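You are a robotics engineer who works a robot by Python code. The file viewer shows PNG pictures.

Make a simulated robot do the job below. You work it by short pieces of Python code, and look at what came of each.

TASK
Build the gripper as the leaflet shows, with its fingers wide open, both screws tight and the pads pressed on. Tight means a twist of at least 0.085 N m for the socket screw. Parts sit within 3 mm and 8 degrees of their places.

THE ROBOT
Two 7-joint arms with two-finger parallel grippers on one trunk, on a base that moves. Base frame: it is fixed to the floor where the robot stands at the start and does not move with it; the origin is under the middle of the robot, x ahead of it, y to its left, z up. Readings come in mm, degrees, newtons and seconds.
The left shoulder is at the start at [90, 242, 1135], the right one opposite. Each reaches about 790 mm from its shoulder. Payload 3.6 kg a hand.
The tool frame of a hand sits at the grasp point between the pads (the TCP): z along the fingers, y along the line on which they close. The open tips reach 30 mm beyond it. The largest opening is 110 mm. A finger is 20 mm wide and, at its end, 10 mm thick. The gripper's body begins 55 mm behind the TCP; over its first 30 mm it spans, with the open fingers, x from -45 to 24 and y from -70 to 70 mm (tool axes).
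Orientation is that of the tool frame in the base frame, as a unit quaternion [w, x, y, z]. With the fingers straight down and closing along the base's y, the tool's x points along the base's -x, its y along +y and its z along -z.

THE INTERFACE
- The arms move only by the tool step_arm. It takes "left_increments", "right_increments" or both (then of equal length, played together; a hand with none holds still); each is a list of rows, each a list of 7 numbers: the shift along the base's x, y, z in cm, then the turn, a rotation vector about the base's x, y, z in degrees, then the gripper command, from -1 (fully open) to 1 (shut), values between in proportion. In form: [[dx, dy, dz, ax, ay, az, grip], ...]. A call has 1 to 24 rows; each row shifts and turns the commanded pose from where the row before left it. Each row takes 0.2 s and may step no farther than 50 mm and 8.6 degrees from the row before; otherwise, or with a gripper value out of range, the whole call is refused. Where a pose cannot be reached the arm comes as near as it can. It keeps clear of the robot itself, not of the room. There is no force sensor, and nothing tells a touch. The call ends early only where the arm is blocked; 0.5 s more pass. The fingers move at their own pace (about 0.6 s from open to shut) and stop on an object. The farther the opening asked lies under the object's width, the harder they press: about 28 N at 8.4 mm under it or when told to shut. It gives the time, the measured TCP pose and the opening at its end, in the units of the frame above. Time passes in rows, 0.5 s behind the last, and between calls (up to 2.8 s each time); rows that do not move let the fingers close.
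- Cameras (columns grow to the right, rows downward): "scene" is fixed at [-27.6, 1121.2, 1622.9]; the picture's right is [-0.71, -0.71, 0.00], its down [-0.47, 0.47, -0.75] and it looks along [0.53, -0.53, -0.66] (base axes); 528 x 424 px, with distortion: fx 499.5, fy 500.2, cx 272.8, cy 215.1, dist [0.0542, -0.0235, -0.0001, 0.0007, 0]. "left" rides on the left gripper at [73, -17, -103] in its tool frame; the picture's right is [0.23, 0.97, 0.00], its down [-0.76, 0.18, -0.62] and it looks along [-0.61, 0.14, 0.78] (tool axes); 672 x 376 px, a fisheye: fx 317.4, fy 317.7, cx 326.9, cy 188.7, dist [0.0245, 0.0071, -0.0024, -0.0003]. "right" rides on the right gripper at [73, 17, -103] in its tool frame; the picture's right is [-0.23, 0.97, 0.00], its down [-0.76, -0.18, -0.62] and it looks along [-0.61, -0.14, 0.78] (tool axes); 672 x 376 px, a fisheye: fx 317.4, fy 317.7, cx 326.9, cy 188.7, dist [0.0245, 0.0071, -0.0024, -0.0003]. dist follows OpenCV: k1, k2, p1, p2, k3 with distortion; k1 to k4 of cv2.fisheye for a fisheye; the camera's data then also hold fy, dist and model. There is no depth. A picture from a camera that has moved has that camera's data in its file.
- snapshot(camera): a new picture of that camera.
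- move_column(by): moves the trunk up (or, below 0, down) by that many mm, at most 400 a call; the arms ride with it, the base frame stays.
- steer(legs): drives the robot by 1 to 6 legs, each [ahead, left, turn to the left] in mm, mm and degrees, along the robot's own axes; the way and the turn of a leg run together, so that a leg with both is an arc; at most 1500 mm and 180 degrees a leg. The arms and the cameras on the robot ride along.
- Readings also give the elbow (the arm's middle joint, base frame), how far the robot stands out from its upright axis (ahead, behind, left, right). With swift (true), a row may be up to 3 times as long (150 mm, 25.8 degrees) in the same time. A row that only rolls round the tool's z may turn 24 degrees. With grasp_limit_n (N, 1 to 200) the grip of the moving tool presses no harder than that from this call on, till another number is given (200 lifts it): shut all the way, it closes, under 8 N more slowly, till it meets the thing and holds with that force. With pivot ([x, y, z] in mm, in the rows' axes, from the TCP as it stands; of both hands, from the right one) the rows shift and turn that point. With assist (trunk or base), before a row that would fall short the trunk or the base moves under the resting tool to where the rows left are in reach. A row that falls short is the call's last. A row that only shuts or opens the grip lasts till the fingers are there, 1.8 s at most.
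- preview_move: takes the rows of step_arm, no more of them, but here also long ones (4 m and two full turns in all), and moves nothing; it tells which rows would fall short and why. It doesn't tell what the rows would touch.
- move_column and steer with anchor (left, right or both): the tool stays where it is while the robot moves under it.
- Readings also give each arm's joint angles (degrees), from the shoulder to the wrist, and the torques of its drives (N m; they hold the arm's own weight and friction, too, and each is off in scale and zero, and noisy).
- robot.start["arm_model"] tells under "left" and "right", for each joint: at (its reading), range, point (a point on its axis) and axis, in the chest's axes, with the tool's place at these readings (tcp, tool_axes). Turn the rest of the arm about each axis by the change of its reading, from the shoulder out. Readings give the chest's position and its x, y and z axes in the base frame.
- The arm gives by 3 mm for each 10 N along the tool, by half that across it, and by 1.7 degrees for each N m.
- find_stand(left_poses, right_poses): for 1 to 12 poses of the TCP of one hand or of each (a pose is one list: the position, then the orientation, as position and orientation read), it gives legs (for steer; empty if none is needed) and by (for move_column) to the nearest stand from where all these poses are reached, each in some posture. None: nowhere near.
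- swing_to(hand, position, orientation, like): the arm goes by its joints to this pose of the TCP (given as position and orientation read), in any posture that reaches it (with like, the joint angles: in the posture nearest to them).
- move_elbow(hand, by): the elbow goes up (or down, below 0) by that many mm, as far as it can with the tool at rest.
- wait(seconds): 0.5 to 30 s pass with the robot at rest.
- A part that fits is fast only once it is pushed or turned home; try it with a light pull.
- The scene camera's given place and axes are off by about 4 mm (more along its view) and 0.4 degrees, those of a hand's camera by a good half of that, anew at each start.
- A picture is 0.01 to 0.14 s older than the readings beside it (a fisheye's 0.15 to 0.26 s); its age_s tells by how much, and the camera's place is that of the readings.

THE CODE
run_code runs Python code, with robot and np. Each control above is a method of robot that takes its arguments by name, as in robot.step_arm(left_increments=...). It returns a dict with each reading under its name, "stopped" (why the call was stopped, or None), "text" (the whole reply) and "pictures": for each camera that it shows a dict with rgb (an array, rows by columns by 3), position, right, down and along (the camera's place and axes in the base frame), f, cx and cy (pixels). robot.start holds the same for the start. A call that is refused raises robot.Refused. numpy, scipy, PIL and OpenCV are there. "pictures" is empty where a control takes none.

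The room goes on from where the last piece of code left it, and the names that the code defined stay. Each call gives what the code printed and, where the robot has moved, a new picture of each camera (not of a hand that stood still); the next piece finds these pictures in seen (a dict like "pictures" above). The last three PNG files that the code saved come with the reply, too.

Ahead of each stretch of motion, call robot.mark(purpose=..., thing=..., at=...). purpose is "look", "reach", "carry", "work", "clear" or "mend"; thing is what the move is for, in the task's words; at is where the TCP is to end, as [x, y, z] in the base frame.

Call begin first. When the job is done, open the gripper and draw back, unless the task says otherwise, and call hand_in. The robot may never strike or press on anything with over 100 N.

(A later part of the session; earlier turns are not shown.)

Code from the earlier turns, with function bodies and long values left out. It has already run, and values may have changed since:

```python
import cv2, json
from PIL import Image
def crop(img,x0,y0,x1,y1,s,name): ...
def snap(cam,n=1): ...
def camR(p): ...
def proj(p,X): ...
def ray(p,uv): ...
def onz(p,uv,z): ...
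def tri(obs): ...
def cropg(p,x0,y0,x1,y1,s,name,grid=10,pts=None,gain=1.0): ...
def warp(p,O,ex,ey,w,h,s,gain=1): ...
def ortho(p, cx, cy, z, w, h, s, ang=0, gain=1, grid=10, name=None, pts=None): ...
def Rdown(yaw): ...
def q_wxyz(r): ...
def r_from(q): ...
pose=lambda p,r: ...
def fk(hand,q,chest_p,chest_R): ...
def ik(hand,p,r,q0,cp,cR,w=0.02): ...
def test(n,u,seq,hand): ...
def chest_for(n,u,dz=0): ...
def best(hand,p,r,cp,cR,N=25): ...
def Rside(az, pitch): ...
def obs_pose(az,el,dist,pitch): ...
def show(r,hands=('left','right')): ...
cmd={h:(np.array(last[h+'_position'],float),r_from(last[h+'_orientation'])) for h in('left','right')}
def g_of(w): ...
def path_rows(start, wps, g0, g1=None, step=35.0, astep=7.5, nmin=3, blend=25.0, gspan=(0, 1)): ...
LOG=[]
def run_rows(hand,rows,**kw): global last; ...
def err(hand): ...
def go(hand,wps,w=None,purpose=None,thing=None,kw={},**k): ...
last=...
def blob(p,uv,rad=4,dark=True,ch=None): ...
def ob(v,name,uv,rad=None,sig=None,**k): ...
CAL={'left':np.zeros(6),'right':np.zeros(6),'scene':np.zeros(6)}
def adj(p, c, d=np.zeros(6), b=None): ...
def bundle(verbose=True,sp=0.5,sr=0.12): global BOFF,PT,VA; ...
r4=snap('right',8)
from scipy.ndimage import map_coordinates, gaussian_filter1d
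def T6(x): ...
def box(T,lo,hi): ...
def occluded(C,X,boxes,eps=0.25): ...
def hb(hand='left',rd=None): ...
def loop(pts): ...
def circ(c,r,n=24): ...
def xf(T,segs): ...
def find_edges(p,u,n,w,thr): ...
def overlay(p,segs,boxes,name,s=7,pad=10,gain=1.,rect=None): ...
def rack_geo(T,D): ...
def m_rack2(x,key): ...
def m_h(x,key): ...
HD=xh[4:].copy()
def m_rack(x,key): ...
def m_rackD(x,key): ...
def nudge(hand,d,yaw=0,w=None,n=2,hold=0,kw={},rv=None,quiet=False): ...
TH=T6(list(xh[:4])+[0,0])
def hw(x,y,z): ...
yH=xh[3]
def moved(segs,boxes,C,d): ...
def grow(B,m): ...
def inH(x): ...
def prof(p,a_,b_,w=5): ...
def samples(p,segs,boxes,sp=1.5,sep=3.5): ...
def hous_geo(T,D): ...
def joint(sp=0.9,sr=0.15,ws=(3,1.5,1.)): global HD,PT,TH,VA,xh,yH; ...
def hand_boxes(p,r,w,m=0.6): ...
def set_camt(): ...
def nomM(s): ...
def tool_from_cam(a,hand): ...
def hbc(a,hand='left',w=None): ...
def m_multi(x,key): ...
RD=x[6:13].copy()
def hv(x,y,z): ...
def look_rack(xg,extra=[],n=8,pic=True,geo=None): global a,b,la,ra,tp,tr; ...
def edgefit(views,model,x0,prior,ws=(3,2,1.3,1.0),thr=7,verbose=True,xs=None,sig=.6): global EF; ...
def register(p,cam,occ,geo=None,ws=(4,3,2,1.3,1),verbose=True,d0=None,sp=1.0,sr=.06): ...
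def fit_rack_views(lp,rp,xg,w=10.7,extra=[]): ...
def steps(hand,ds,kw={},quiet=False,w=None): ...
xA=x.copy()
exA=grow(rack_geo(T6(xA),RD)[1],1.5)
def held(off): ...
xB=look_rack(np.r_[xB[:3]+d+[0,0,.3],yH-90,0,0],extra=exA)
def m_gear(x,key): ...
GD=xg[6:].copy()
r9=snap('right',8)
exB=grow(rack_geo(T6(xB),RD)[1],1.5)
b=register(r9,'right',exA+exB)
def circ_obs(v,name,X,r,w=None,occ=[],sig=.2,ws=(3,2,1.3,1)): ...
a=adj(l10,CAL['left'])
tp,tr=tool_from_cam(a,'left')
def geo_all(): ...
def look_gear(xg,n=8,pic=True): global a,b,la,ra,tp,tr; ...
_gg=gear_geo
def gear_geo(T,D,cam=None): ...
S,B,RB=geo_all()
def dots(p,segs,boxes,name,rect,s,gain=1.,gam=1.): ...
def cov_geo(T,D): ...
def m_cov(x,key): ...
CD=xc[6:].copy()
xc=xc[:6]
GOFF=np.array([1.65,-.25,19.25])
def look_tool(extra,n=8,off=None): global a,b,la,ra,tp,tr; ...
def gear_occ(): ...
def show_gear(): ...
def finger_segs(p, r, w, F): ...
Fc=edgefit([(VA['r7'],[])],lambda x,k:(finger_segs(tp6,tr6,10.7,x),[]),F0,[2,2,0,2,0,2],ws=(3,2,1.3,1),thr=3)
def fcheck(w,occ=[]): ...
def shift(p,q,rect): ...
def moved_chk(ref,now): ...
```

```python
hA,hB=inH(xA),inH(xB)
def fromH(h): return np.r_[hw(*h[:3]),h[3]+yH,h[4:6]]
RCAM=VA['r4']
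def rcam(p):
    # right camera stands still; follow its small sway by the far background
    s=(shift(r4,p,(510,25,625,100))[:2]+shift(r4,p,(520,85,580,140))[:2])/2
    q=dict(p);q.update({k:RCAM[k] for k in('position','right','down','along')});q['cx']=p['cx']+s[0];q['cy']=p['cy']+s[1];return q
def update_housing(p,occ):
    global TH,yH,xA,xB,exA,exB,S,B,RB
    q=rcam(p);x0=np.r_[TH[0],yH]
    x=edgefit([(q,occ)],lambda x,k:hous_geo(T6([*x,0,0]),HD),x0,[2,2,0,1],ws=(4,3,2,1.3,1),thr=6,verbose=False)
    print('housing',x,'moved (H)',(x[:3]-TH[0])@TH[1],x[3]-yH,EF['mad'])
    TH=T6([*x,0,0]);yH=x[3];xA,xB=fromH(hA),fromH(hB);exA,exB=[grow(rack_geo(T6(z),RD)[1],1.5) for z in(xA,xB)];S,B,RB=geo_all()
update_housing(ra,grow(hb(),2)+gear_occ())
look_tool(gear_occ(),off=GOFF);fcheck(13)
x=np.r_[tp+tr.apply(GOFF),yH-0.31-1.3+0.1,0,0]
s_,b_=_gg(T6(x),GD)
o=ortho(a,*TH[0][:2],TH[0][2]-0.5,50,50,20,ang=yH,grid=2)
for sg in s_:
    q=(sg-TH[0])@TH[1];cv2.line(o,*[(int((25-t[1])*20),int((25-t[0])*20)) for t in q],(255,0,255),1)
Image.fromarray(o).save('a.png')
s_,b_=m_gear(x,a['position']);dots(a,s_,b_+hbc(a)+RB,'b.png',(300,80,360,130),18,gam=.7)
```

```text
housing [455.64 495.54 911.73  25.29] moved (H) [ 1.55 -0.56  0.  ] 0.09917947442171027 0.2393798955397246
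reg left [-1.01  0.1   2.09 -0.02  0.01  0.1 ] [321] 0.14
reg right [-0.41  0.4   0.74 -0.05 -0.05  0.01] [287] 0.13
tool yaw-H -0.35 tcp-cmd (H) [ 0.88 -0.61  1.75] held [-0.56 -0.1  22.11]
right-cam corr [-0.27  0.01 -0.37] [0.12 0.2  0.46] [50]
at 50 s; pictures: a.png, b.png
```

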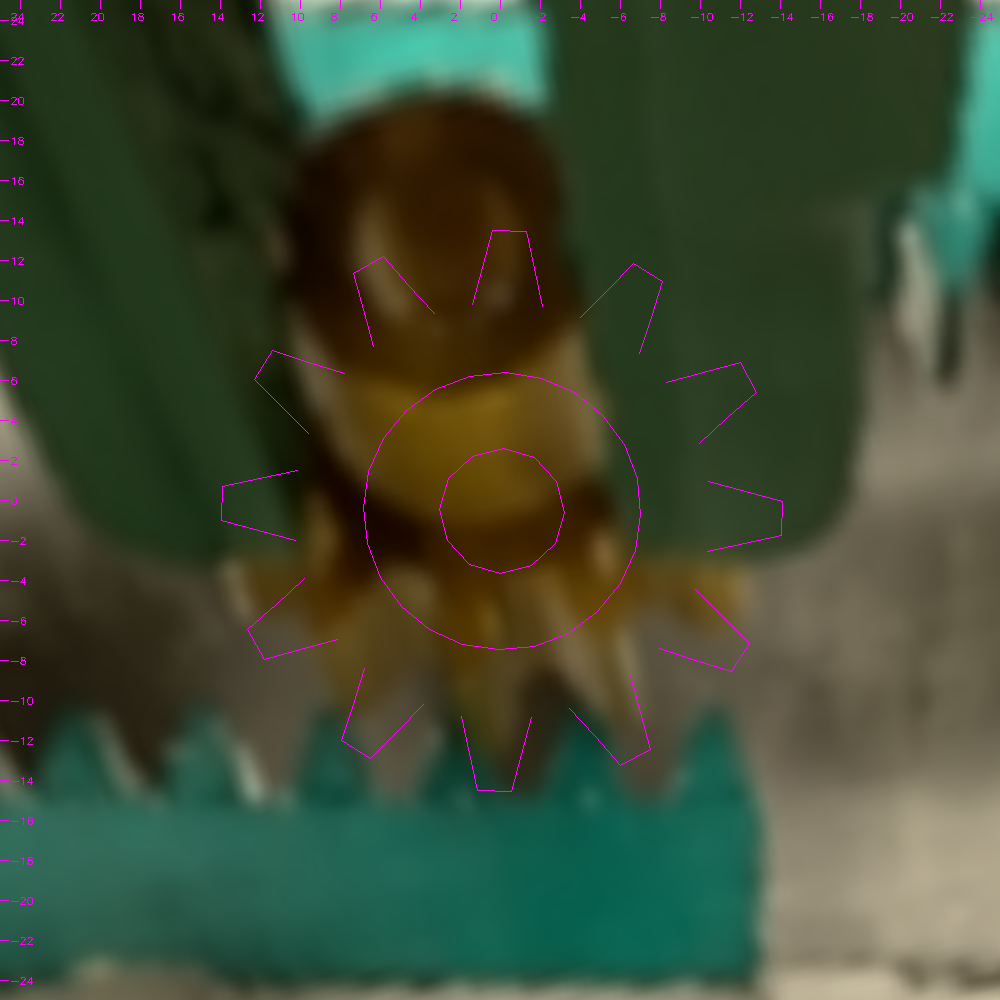

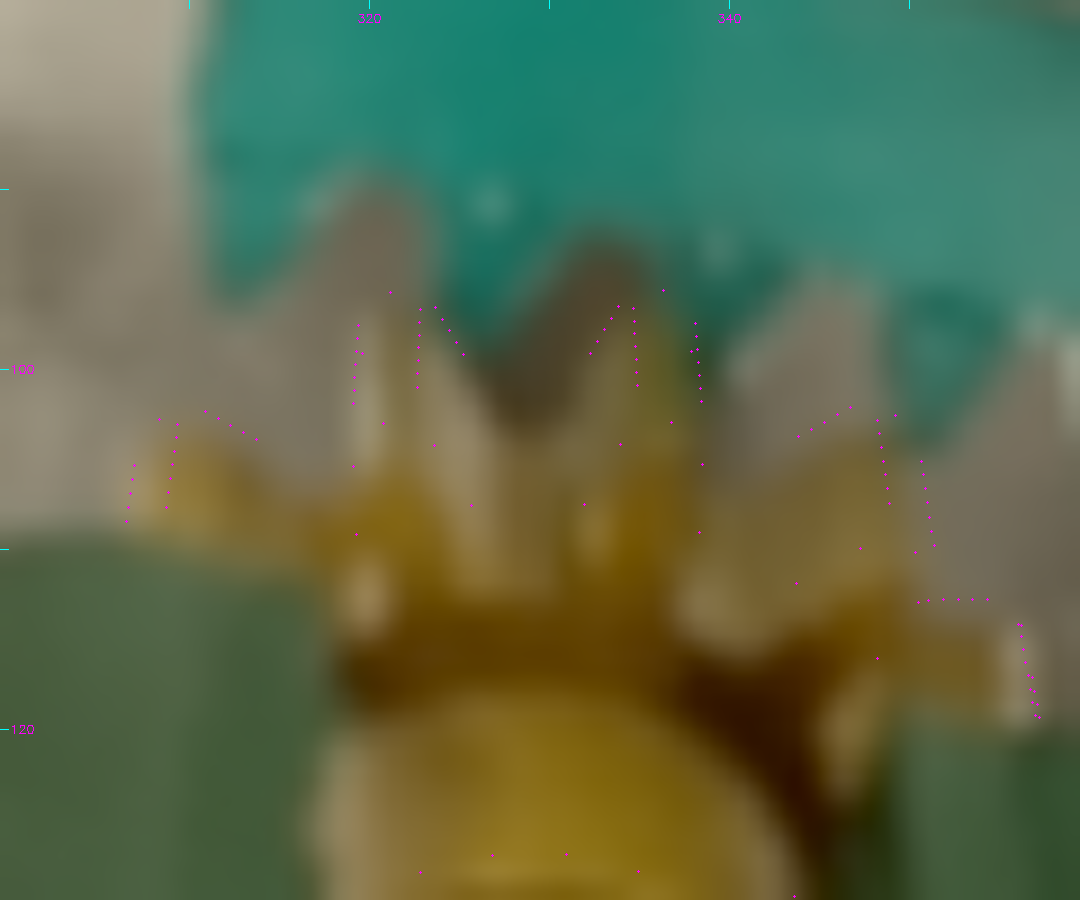

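```python
def teeth(a,z=-0.5):
    out={}
    for nm,X in(('A',13.0),('B',-13.0)):
        Y=np.arange(-34,34,.1);uv=proj(a,[hw(X,y,z) for y in Y])
        c=np.stack([map_coordinates(a['f32'][...,k],[uv[:,1],uv[:,0]],order=3) for k in range(3)],1)
        g=(c[:,1]+c[:,2])/2-c[:,0];on=g>0.5*np.percentile(g,95)
        e=np.where(np.diff(on.astype(int))!=0)[0]
        out[nm]=[(round((Y[e[i]]+Y[e[i+1]])/2+.05,2),round(Y[e[i+1]]-Y[e[i]],1)) for i in range(len(e)-1) if on[e[i]+1]]
        print(nm,[(float(p),float(q)) for p,q in out[nm]])
    return out
teeth(a)
ortho(a,*TH[0][:2],TH[0][2]-0.5,80,56,15,ang=yH,grid=2,name='a.png');
```

```text
A [(-29.15, 4.0), (-23.05, 3.6)]
B [(-10.55, 2.8), (-4.2, 2.9), (2.2, 1.5), (8.45, 2.2), (14.85, 2.4), (21.2, 2.7), (27.6, 2.3)]
at 50 s; pictures: a.png
```

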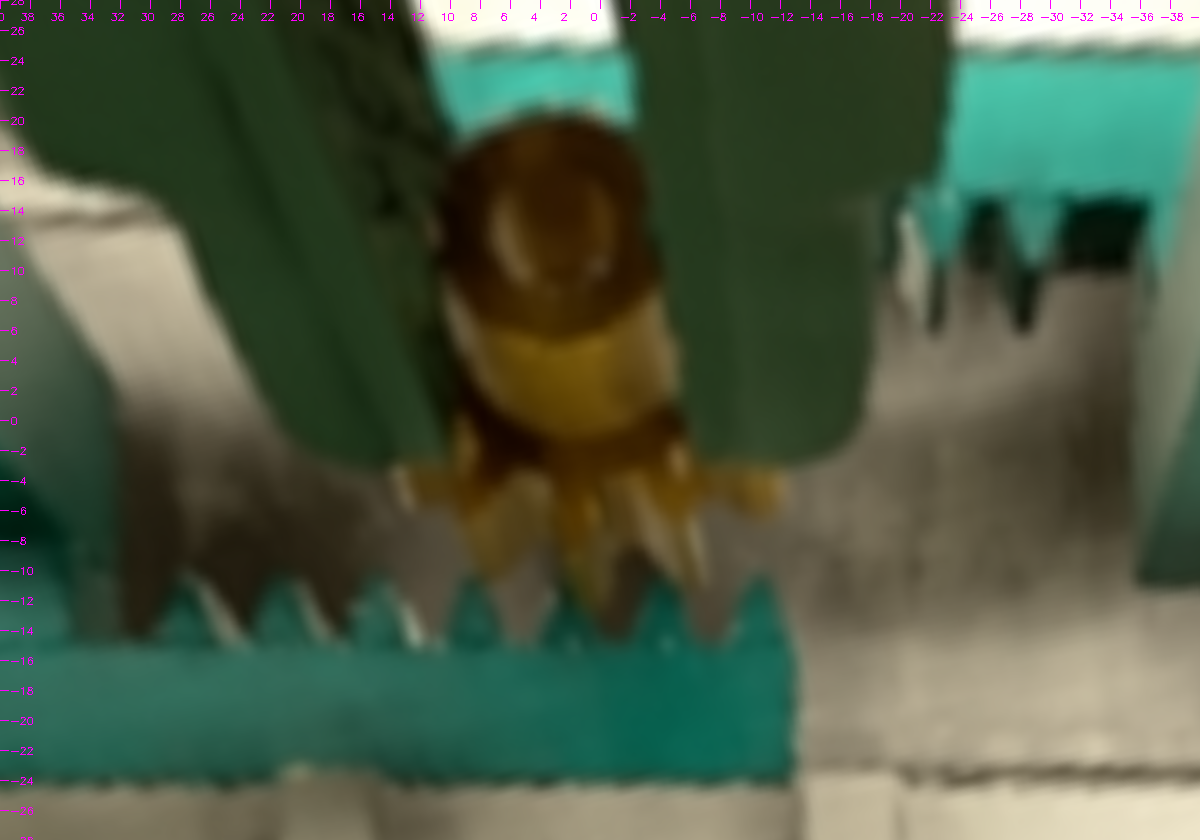

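```python
d=steps('left',[[*hv(-.2,-.4,0),2.0],hv(0,0,-2.5),hv(0,0,-3)])
look_tool(gear_occ(),off=GOFF);fcheck(13);moved_chk(r9,ra)
cropg(la,285,70,375,160,11,'a.png',gain=1.4);
```

```text
t 50.7 stopped None
left [456.2, 496.2, 947.0] yaw 26.82 z [-0.0006, -0.0063, -1.0] open 13.0
   q [105.6, 2.5, -96.1, 80.7, 127.5, -102.3, 116.1] tau [14.31, 1.03, 7.21, -0.05, 0.05, -0.02, -0.04]
   err [0.69 0.27 1.17] [-0.36  0.03  0.03]
reg left [ 1.72  0.48  1.19 -0.01 -0.02  0.02] [314] 0.13
reg right [-0.09  0.52  0.57 -0.04 -0.05  0.02] [280] 0.13
tool yaw-H 1.50 tcp-cmd (H) [ 0.56 -0.06  1.49] held [-1.14 -0.01 16.35]
right-cam corr [-0.37  0.02 -0.35] [0.13 0.2  0.58] [48]
scrap [-0.12 -0.19  1.  ] plugs [-0.16 -0.24  1.  ] driver [-0.21 -0.09  1.  ] housing near [ 1.17 -0.51  0.98] corner [ 1.14 -0.44  1.  ]
at 51 s; pictures: scene, left, a.png
```

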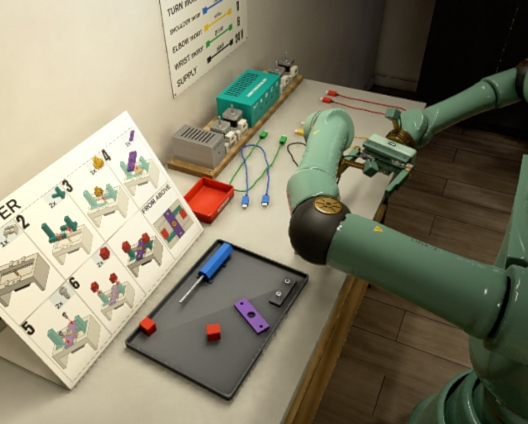

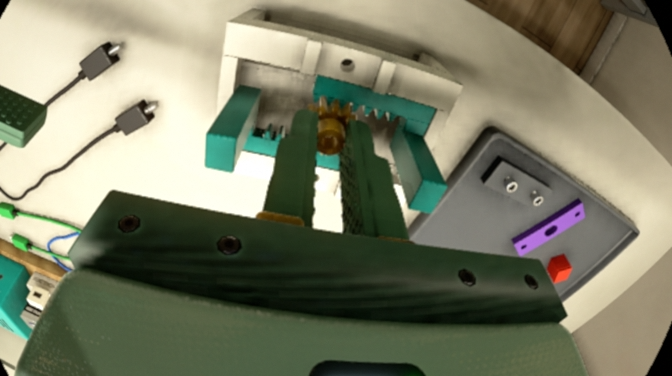

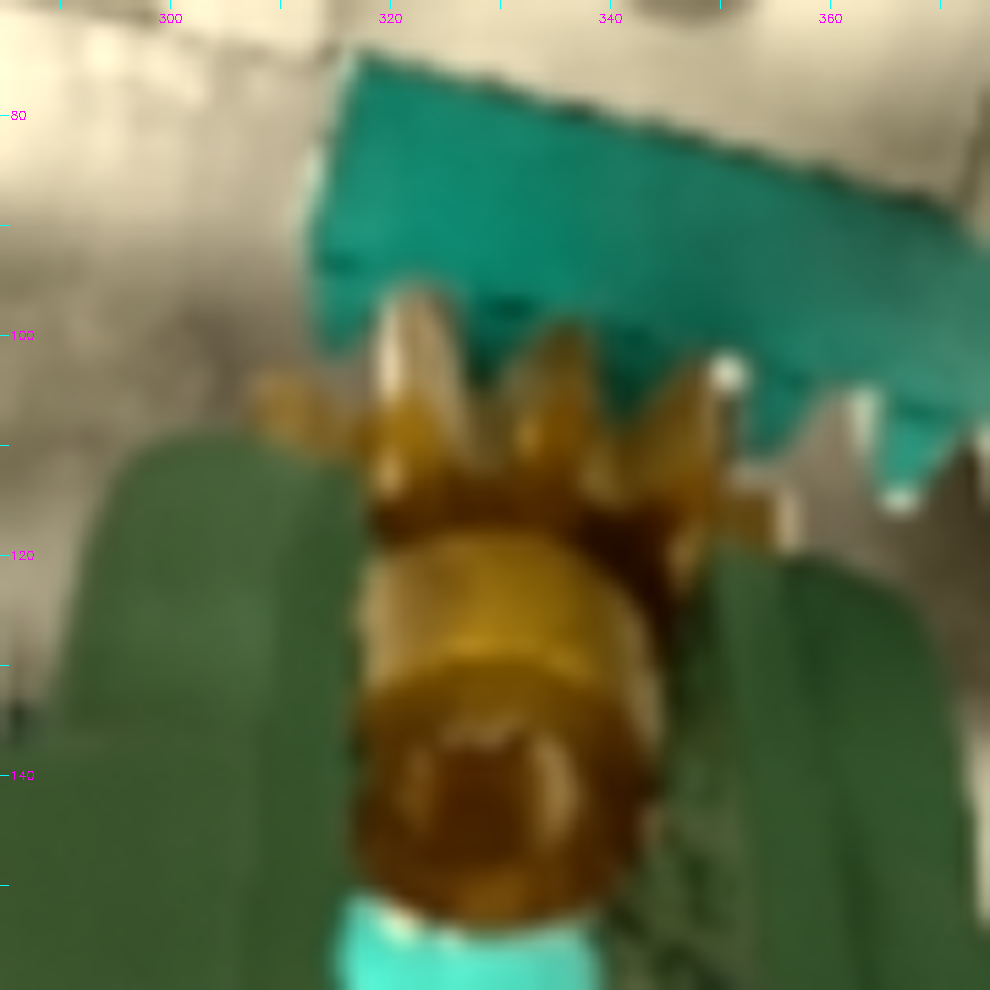

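```python
d=steps('left',[hv(0.1,0,-3),hv(0,0,-2.6)])
look_tool(gear_occ(),off=GOFF);fcheck(13);moved_chk(r9,ra)
cropg(la,285,70,375,160,11,'a.png',gain=1.4);cropg(ra,320,60,400,130,11,'b.png',gain=1.4);
```

```text
t 51.3 stopped None
left [456.8, 496.0, 943.5] yaw 26.82 z [-0.0019, -0.0005, -1.0] open 13.0
   q [105.2, 2.4, -96.2, 80.6, 126.9, -102.0, 116.0] tau [13.68, 0.87, 6.29, 0.62, 0.19, 0.25, 0.02]
   err [1.2  0.02 3.27] [-0.03  0.11  0.03]
reg left [ 1.09  0.13  1.34 -0.04 -0.02  0.13] [322] 0.13
reg right [ 0.59  0.33  0.55 -0.05 -0.05  0.01] [278] 0.14
tool yaw-H 1.49 tcp-cmd (H) [0.49 0.07 3.15] held [-1.07  0.1  12.4 ]
right-cam corr [-0.4   0.02 -0.41] [0.14 0.2  0.48] [46]
scrap [-0.09 -0.1   1.  ] plugs [-0.11 -0.15  1.  ] driver [-0.1  -0.01  1.  ] housing near [ 0.45 -0.48  0.98] corner [ 0.37 -0.43  1.  ]
at 51 s; pictures: scene, left, a.png, b.png
```

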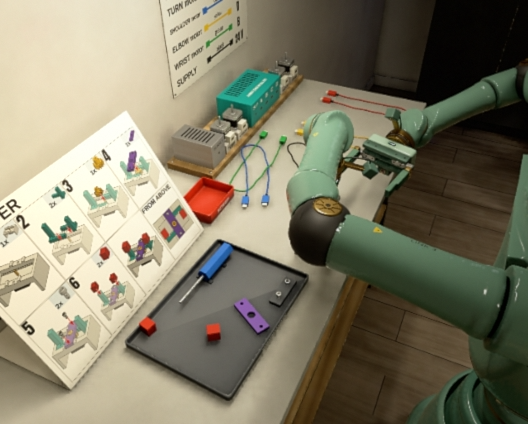

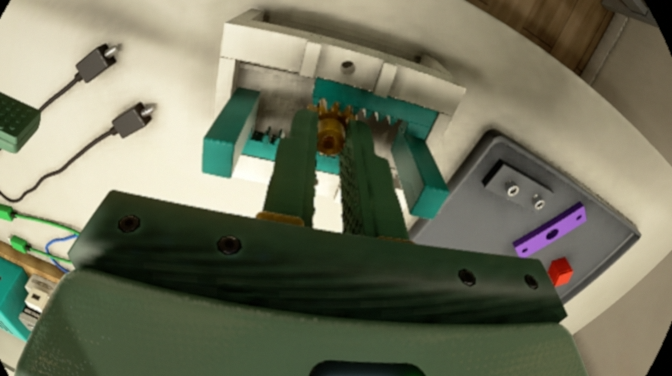

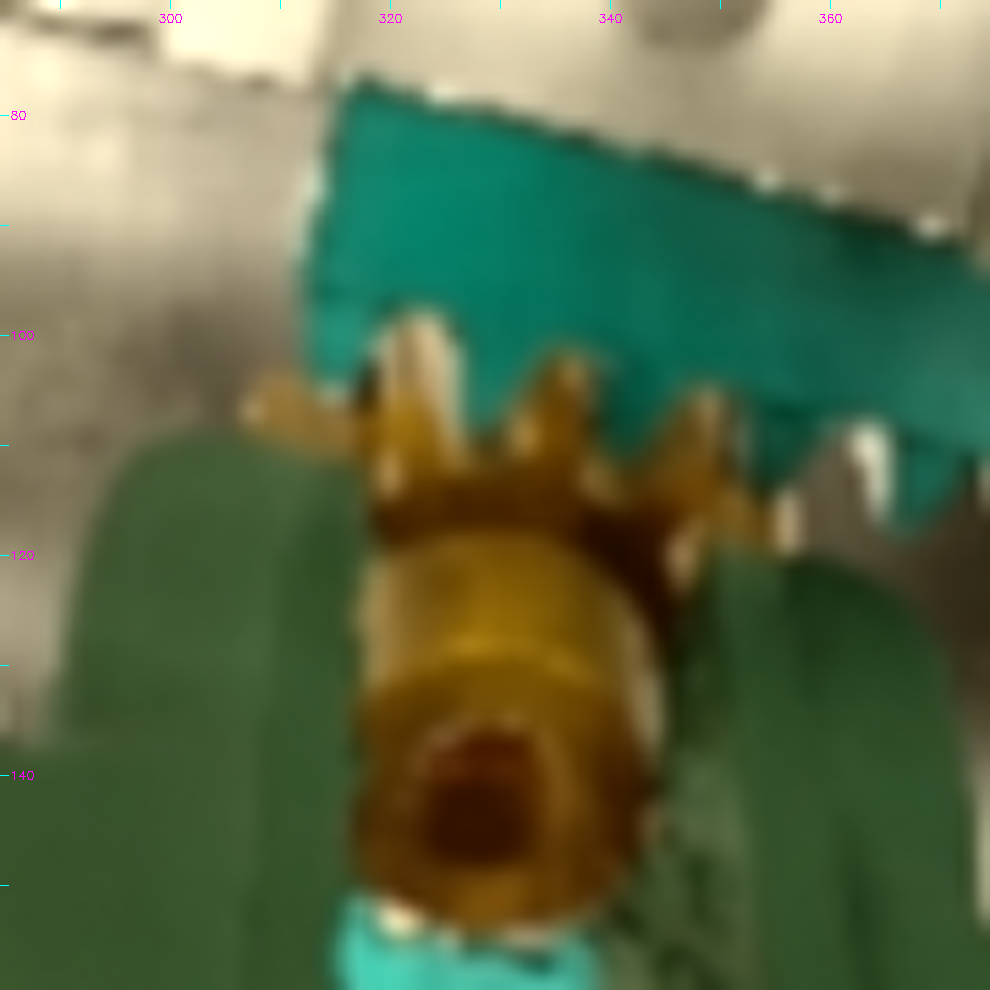

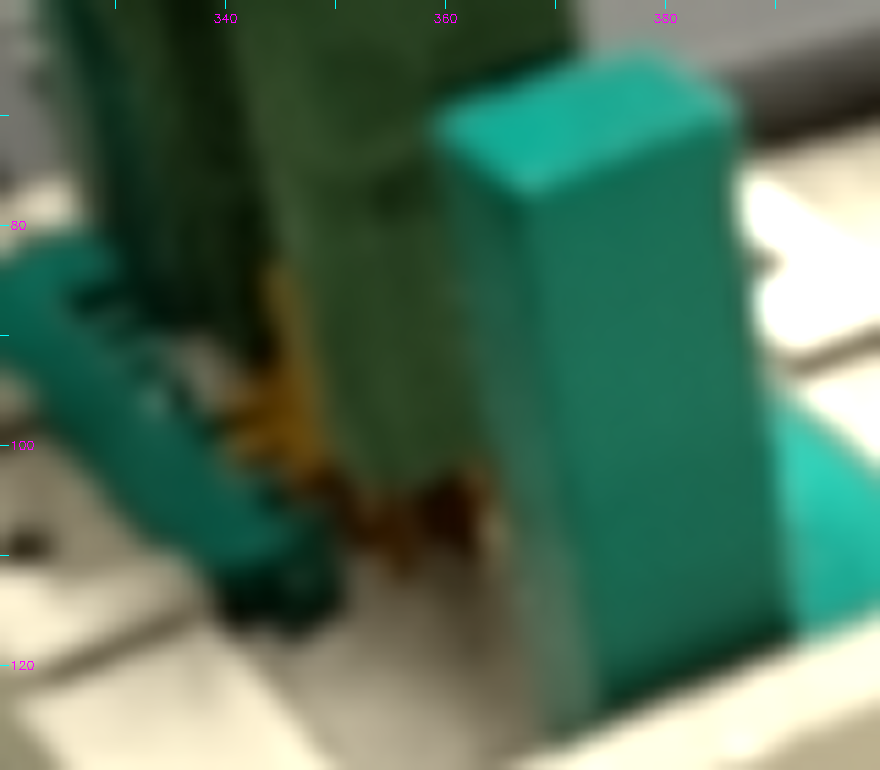

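```python
robot.mark(purpose='clear',thing='pinion',at=[float(v) for v in cmd['left'][0]+[0,0,60]])
run_rows('left',[[0,0,0.1,0,0,0,g_of(26)]])
p0,r0_=cmd['left']
tg=np.array([*xc[:2],922.])
go('left',[(p0+[0,0,72],r0_),(np.array([412,715,990.]),Rdown(-4)),(tg,Rdown(xc[3]))],w=46,purpose='reach',thing='cover',step=35,blend=22,gspan=(.4,.8))
l11=snap('left',8);r11=snap('right',10)
update_housing(r11,exA+exB);b=rcam(r11)
x=edgefit([(b,B+RB,b['position'])],m_gear,[*hw(0,0,10.6),yH,0,0],[.4,.2,2,2,0,0],ws=(2,1.5,1.3,1));print('gear',inH(x))
s_,b_=m_gear(x,b['position']);dots(b,s_,b_+RB,'b.png',(320,60,400,130),13)
a=adj(l11,CAL['left']);x=edgefit([(a,hbc(a))],m_cov,xc,[2,2,2,.5,0,0],ws=(6,4,3,2,1.3,1))
tp,tr=tool_from_cam(a,'left');print('cover in tool',tr.inv().apply(x[:3]-tp))
s_,b_=m_cov(x,None);overlay(a,s_,b_+hbc(a),'a.png',7,pad=25);
```

```text
t 55.1 stopped None
left [408.4, 742.8, 921.1] yaw -8.95 z [-0.0057, 0.0045, -1.0] open 46.2
   q [93.1, 40.0, -83.5, 96.2, 120.9, -112.6, 63.3] tau [14.3, 0.08, 7.33, 1.7, 0.11, 0.0, 0.01]
   err [-0.38  0.22 -0.9 ] [0.26 0.32 0.  ]
housing [454.79 495.42 911.73  25.2 ] moved (H) [-0.82  0.26  0.  ] -0.09081612988220655 0.13614536608554817
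n [51] mad px 0.33 
 x [455.21 495.43 922.24  25.81   0.     0.  ] 
 sd [0.11 0.2  0.21 0.92 0.   0.  ]
gear [ 0.39 -0.17 10.51  0.61  0.    0.  ]
n [345] mad px 0.25 
 x [408.99 741.14 871.71  -9.06   0.     0.  ] 
 sd [0.15 0.03 0.23 0.06 0.   0.  ]
cover in tool [-1.74 -1.5  48.67]
at 55 s; pictures: scene, left, b.png, a.png
```

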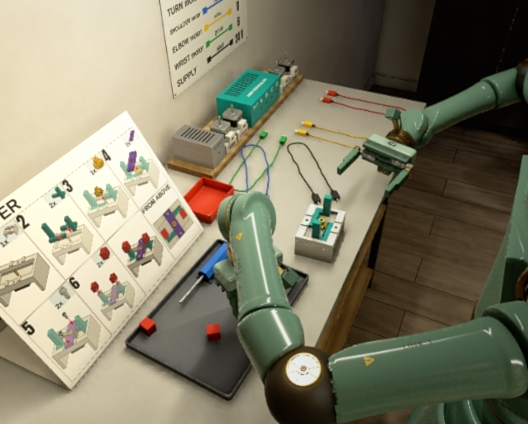

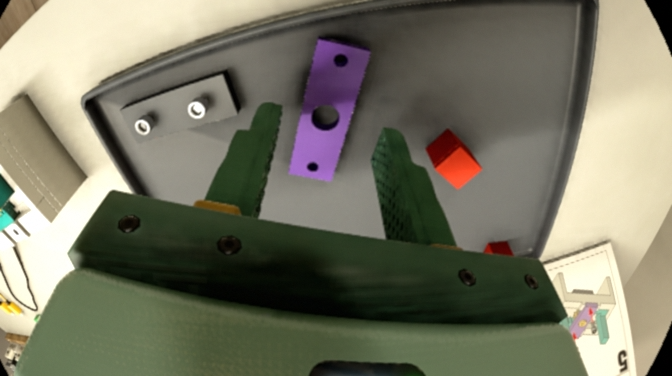

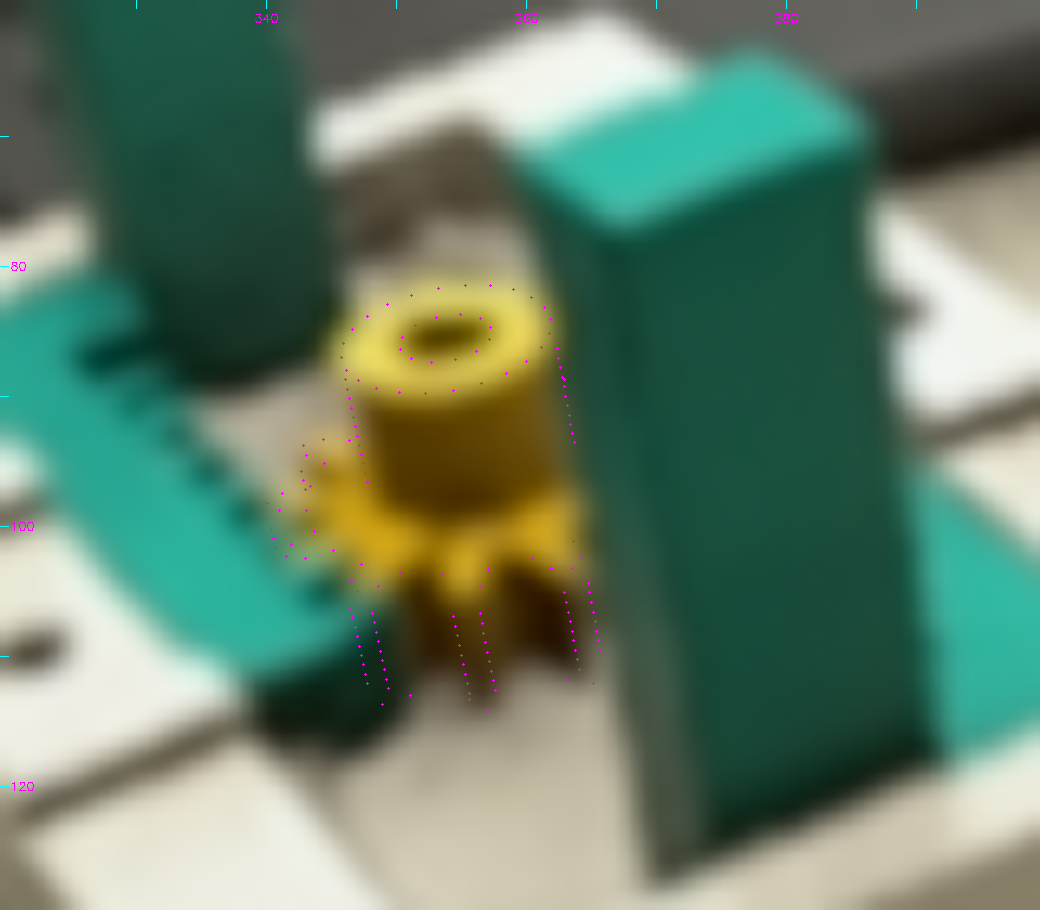

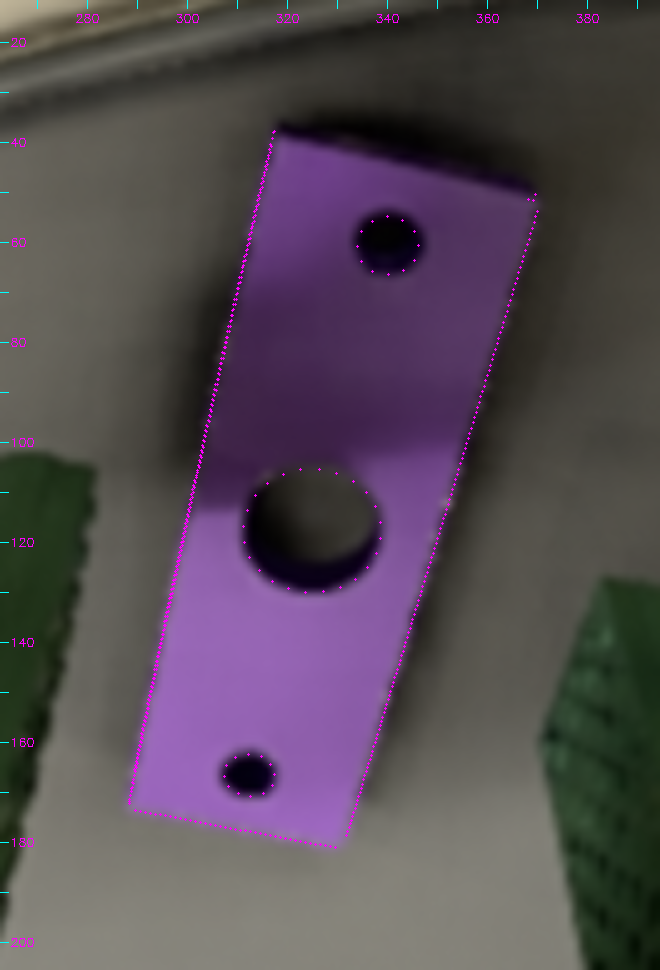

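```python
tg=cmd['left'][0]+tr.apply([-1.5,-1.2,0])+[0,0,-23.4]
go('left',[(tg,Rdown(xc[3]))],w=37,purpose='reach',thing='cover',step=12)
l12=snap('left',8);a=adj(l12,CAL['left']);x=edgefit([(a,hbc(a))],m_cov,xc,[2,2,2,.5,0,0],ws=(6,4,3,2,1.3,1))
tp,tr=tool_from_cam(a,'left');print('cover in tool',tr.inv().apply(x[:3]-tp))
```

```text
t 56.4 stopped None
left [410.5, 740.8, 899.2] yaw -9.06 z [0.0017, -0.0041, -1.0] open 37.0
   q [90.0, 39.7, -82.4, 95.8, 117.5, -110.9, 62.1] tau [13.33, 0.96, 7.36, 1.89, 0.0, 0.1, -0.03]
   err [ 0.43 -0.36  0.61] [-0.24 -0.1  -0.11]
n [220] mad px 0.19 
 x [408.   740.72 871.09  -9.18   0.     0.  ] 
 sd [0.08 0.04 0.15 0.08 0.   0.  ]
cover in tool [ 1.35 -0.45 26.08]
at 56 s; pictures: scene, left
```

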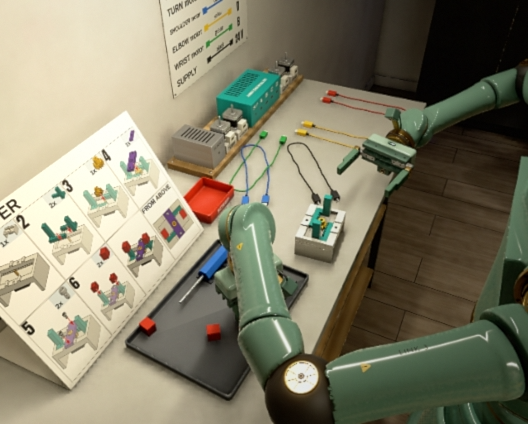

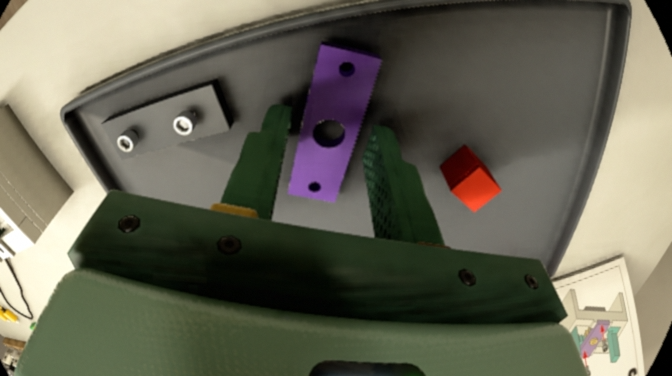

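```python
steps('left',[[0,0,-1.0]],w=0,quiet=True);print(last['left_opening'])
assert 22<last['left_opening']<28
p0,r0_=cmd['left']
tg=hw(1.3,0,13.5+7+25)
go('left',[(p0+[0,0,55],Rdown(-6)),(hw(0,110,102),Rdown(yH-6)),(hw(1.3,0,100),Rdown(yH)),(tg,Rdown(yH))],purpose='carry',thing='cover',step=30,blend=25)
COFF=np.array([1.35,-.3,25.1])
def look_cov(pic=True):
    global xcv
    occ=grow(cov_geo(T6([*(np.array(last['left_position'])-[0,0,25]),yH,0,0]),CD)[1],3)+exA+exB
    look_tool(occ,off=COFF)
    xcv=edgefit([(a,hbc(a)+B+RB),(b,hbc(a)+B+RB)],m_cov,np.r_[tp+tr.apply(COFF),yH,0,0],[1.5,1,1.5,.5,.7,.3],ws=(3,2,1.3,1),thr=5,verbose=False)
    print('cover in H',inH(xcv),EF,'in tool',tr.inv().apply(xcv[:3]-tp));fcheck(last['left_opening'])
    if pic:
        s_,b_=m_cov(xcv,None)
        overlay(a,np.r_[S,s_],B+b_+hbc(a)+RB,'a.png',6,gain=1.2);overlay(b,np.r_[S,s_],B+b_+hbc(a)+RB,'b.png',8,gain=1.2)
look_cov()
```

```text
24.8
t 60.4 stopped None
left [455.8, 496.8, 956.9] yaw 25.07 z [-0.0004, 0.002, -1.0] open 24.8
   q [106.2, 2.7, -94.4, 81.1, 128.6, -104.9, 116.1] tau [14.59, 0.1, 6.96, 0.58, 0.01, 0.14, 0.02]
   err [-0.17  0.82 -0.33] [ 0.11  0.03 -0.13]
reg left [ 0.89 -0.33  1.15 -0.02 -0.01  0.06] [294] 0.13
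reg right [-0.07  1.11  0.57  0.   -0.02  0.01] [262] 0.13
tool yaw-H 0.02 tcp-cmd (H) [-0.04  1.8   0.82] held [-0.08  1.48 21.22]
cover in H [ 0.06  1.24 21.26  0.31  0.52 -0.1 ] {'sd': array([0.04, 0.06, 0.1 , 0.09, 0.12, 0.24]), 'n': [243, 124], 'mad': 0.2966312981178741} in tool [ 1.21 -0.54 25.07]
right-cam corr [-0.14  0.02  0.26] [0.13 0.2  0.62] [55]
at 60 s; pictures: scene, left, a.png, b.png
```

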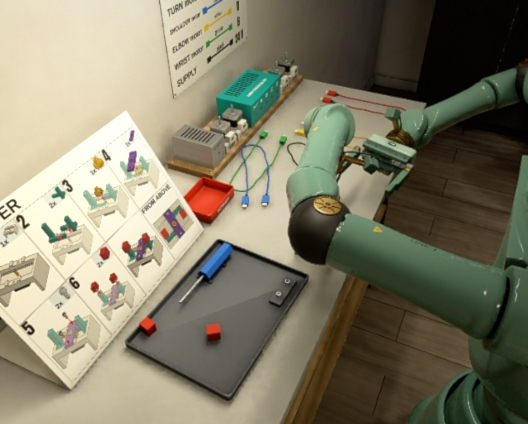

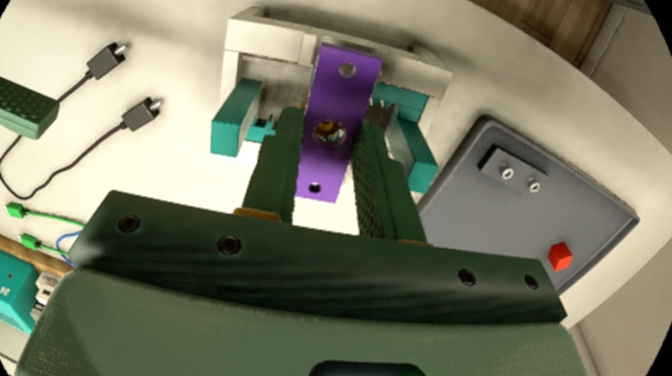

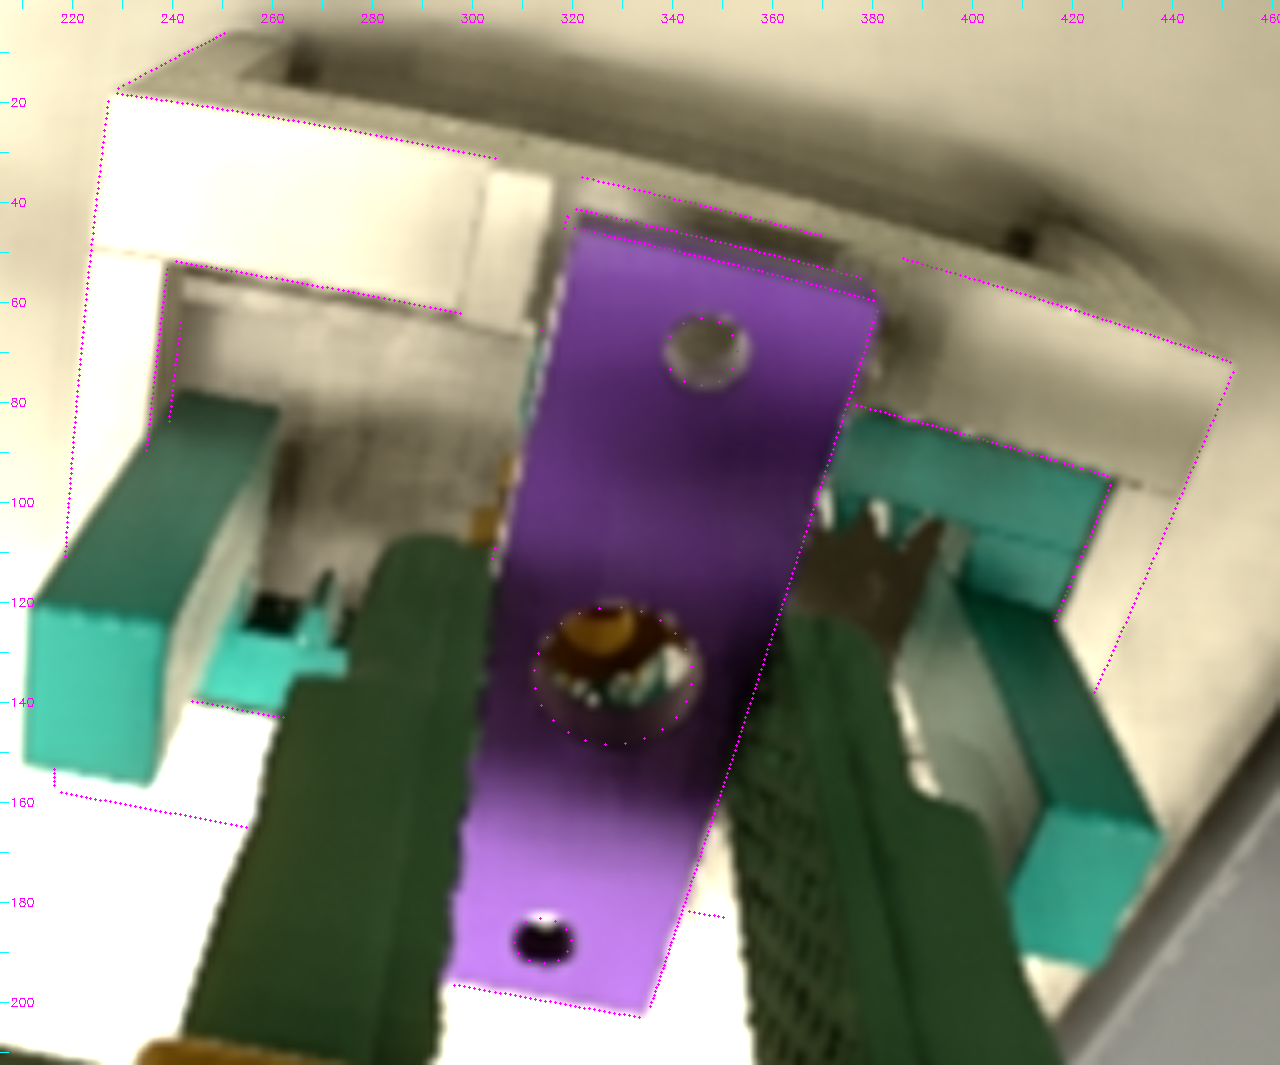

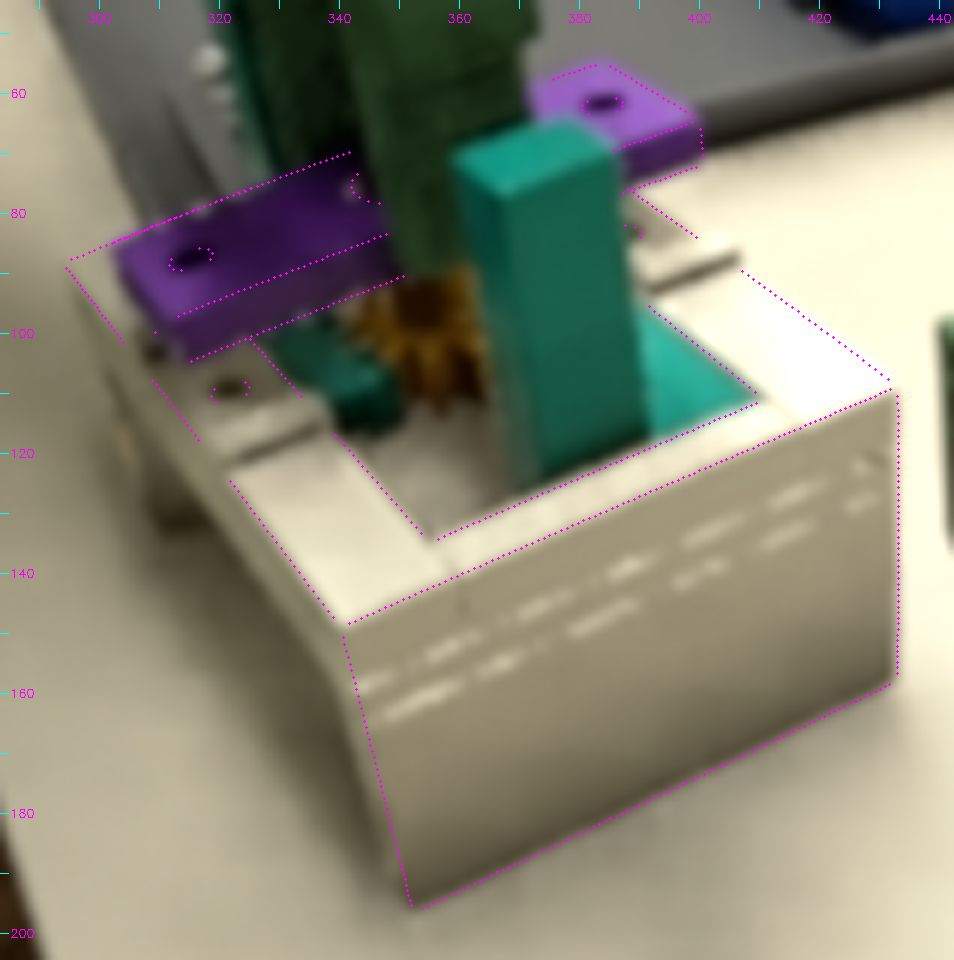

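```python
COFF=np.array([1.25,-.5,25.1])
d=steps('left',[[*hv(0,-.9,-1.2),-.3],hv(0,-.4,-1.2)])
look_cov(False)
```

```text
t 61.1 stopped None
left [457.6, 494.9, 954.0] yaw 25.07 z [-0.0004, 0.002, -1.0] open 24.8
   q [105.9, 2.3, -94.5, 80.7, 128.2, -104.7, 116.1] tau [14.33, 0.14, 7.34, 0.41, 0.05, 0.2, -0.03]
   err [ 1.08  0.1  -0.83] [0.11 0.02 0.17]
reg left [-0.32  0.74  2.99 -0.01 -0.01  0.02] [299] 0.13
reg right [-0.39  1.2   0.54 -0.02 -0.04  0.01] [262] 0.14
tool yaw-H 0.01 tcp-cmd (H) [-0.83  1.15  0.22] held [-0.77 -0.61 18.22]
cover in H [-0.79 -0.69 18.33  0.4   0.7   0.09] {'sd': array([0.04, 0.05, 0.09, 0.09, 0.11, 0.24]), 'n': [244, 128], 'mad': 0.29820866405044283} in tool [ 1.27 -0.58 24.99]
right-cam corr [-0.2   0.02  0.26] [0.13 0.2  0.49] [57]
at 61 s; pictures: scene, left
```

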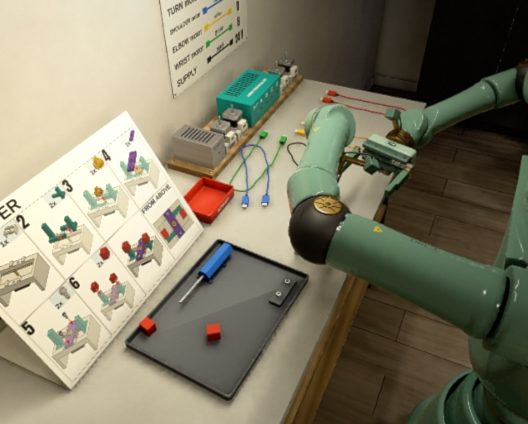

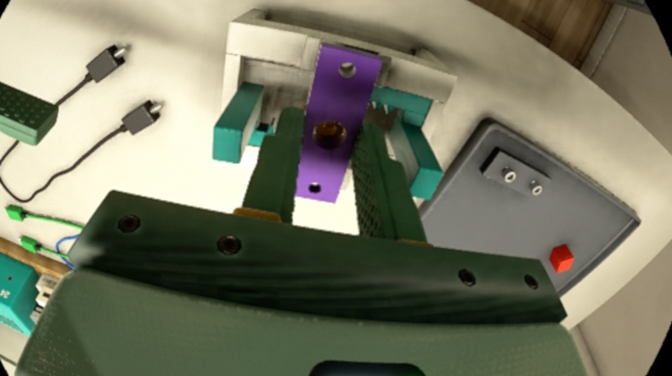

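```python
d=steps('left',[[*hv(1.0,.55,0),-.3]])
look_cov(False)
```

```text
t 61.6 stopped None
left [458.5, 495.7, 954.0] yaw 24.71 z [-0.0024, 0.0015, -1.0] open 24.8
   q [105.8, 2.2, -94.4, 80.3, 128.4, -104.9, 115.3] tau [14.23, 1.05, 7.43, -0.03, -0.07, 0.09, -0.02]
   err [ 1.31 -0.03 -0.83] [0.09 0.14 0.11]
reg left [-0.55 -0.43 -0.21 -0.04 -0.01  0.17] [311] 0.24
reg right [-0.1   1.28  0.33 -0.02 -0.02 -0.  ] [267] 0.13
tool yaw-H -0.32 tcp-cmd (H) [-1.26 -0.31 -1.42] held [-0.21 -1.53 16.57]
cover in H [-0.13 -1.49 16.43 -0.06  0.46 -0.11] {'sd': array([0.04, 0.06, 0.1 , 0.09, 0.12, 0.24]), 'n': [244, 131], 'mad': 0.36524233555874225} in tool [ 1.17 -0.46 25.24]
right-cam corr [-0.35  0.03  0.19] [0.13 0.2  0.68] [54]
at 62 s; pictures: scene
```

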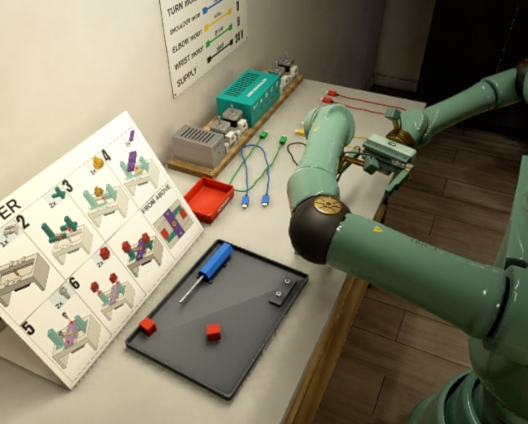

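```python
moved_chk(r11,ra)
s_,b_=m_cov(xcv,None);hub=xf(T6([*hw(.2,-.1,10.5),0,0,0]),circ((0,0,0),7,24)+circ((0,0,0),3.1,12))
dots(a,np.r_[s_,hub],[],'a.png',(295,100,365,165),16,gam=.55)
overlay(b,np.r_[S,s_],B+b_+hbc(a)+RB,'b.png',8,gain=1.2)
overlay(a,np.r_[S,s_],B+b_+hbc(a)+RB,'c.png',6,gain=1.)
for L in LOG[-14:]: print(L['t'],L['left_position'],L['left_joint angles'],L['left_joint torques'],L['chest position'])
```

```text
scrap [ 0.05 -0.04  1.  ] plugs [ 0.02 -0.03  1.  ] driver [0.08 0.08 1.  ] housing near [ 0.12 -0.21  0.98] corner [-0.07 -0.16  1.  ]
43.9 [373.4, 829.4, 905.0] [98.1, 52.6, -92.5, 96.6, 119.7, -102.9, 87.3] [12.96, 0.83, 7.44, 0.98, 0.07, 0.05, -0.03] [46.2, 397.8, 1137.3]
47.9 [456.0, 495.1, 962.6] [107.1, 2.5, -95.2, 80.5, 129.5, -103.9, 115.3] [14.12, 1.05, 7.05, 0.32, 0.04, 0.14, 0.01] [44.7, 395.3, 1141.3]
48.7 [456.0, 495.4, 955.4] [106.3, 2.5, -95.4, 80.8, 128.6, -103.4, 114.9] [14.49, 0.28, 7.37, 0.02, 0.14, 0.02, -0.02] [44.9, 395.4, 1141.2]
49.1 [455.0, 496.1, 952.7] [106.2, 2.5, -95.4, 80.5, 128.5, -103.4, 114.6] [14.34, 1.3, 7.26, -0.12, 0.03, 0.05, -0.07] [44.6, 395.3, 1141.3]
49.8 [458.0, 495.9, 952.0] [105.9, 2.4, -95.5, 80.4, 128.1, -103.2, 114.5] [14.36, 0.51, 7.14, 0.3, 0.0, 0.08, -0.04] [44.6, 395.3, 1141.3]
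50.7 [456.2, 496.2, 947.0] [105.6, 2.5, -96.1, 80.7, 127.5, -102.3, 116.1] [14.31, 1.03, 7.21, -0.05, 0.05, -0.02, -0.04] [44.6, 395.3, 1141.3]
51.3 [456.8, 496.0, 943.5] [105.2, 2.4, -96.2, 80.6, 126.9, -102.0, 116.0] [13.68, 0.87, 6.29, 0.62, 0.19, 0.25, 0.02] [44.4, 395.3, 1141.3]
51.9 [456.2, 494.8, 942.7] [105.1, 2.3, -96.3, 80.7, 126.8, -101.9, 116.1] [13.29, 0.1, 6.69, 0.6, 0.2, 0.2, -0.02] [44.4, 395.4, 1141.3]
55.1 [408.4, 742.8, 921.1] [93.1, 40.0, -83.5, 96.2, 120.9, -112.6, 63.3] [14.3, 0.08, 7.33, 1.7, 0.11, 0.0, 0.01] [45.4, 396.3, 1139.9]
56.4 [410.5, 740.8, 899.2] [90.0, 39.7, -82.4, 95.8, 117.5, -110.9, 62.1] [13.33, 0.96, 7.36, 1.89, 0.0, 0.1, -0.03] [45.3, 395.9, 1138.2]
57.0 [411.3, 742.3, 897.6] [90.0, 39.7, -82.4, 95.7, 117.5, -110.8, 62.0] [13.92, 0.68, 7.37, 1.9, 0.12, 0.04, 0.0] [45.5, 396.0, 1138.2]
60.4 [455.8, 496.8, 956.9] [106.2, 2.7, -94.4, 81.1, 128.6, -104.9, 116.1] [14.59, 0.1, 6.96, 0.58, 0.01, 0.14, 0.02] [45.5, 397.1, 1139.5]
61.1 [457.6, 494.9, 954.0] [105.9, 2.3, -94.5, 80.7, 128.2, -104.7, 116.1] [14.33, 0.14, 7.34, 0.41, 0.05, 0.2, -0.03] [45.6, 397.3, 1139.4]
61.6 [458.5, 495.7, 954.0] [105.8, 2.2, -94.4, 80.3, 128.4, -104.9, 115.3] [14.23, 1.05, 7.43, -0.03, -0.07, 0.09, -0.02] [45.3, 397.2, 1139.5]
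at 62 s; pictures: a.png, b.png, c.png
```

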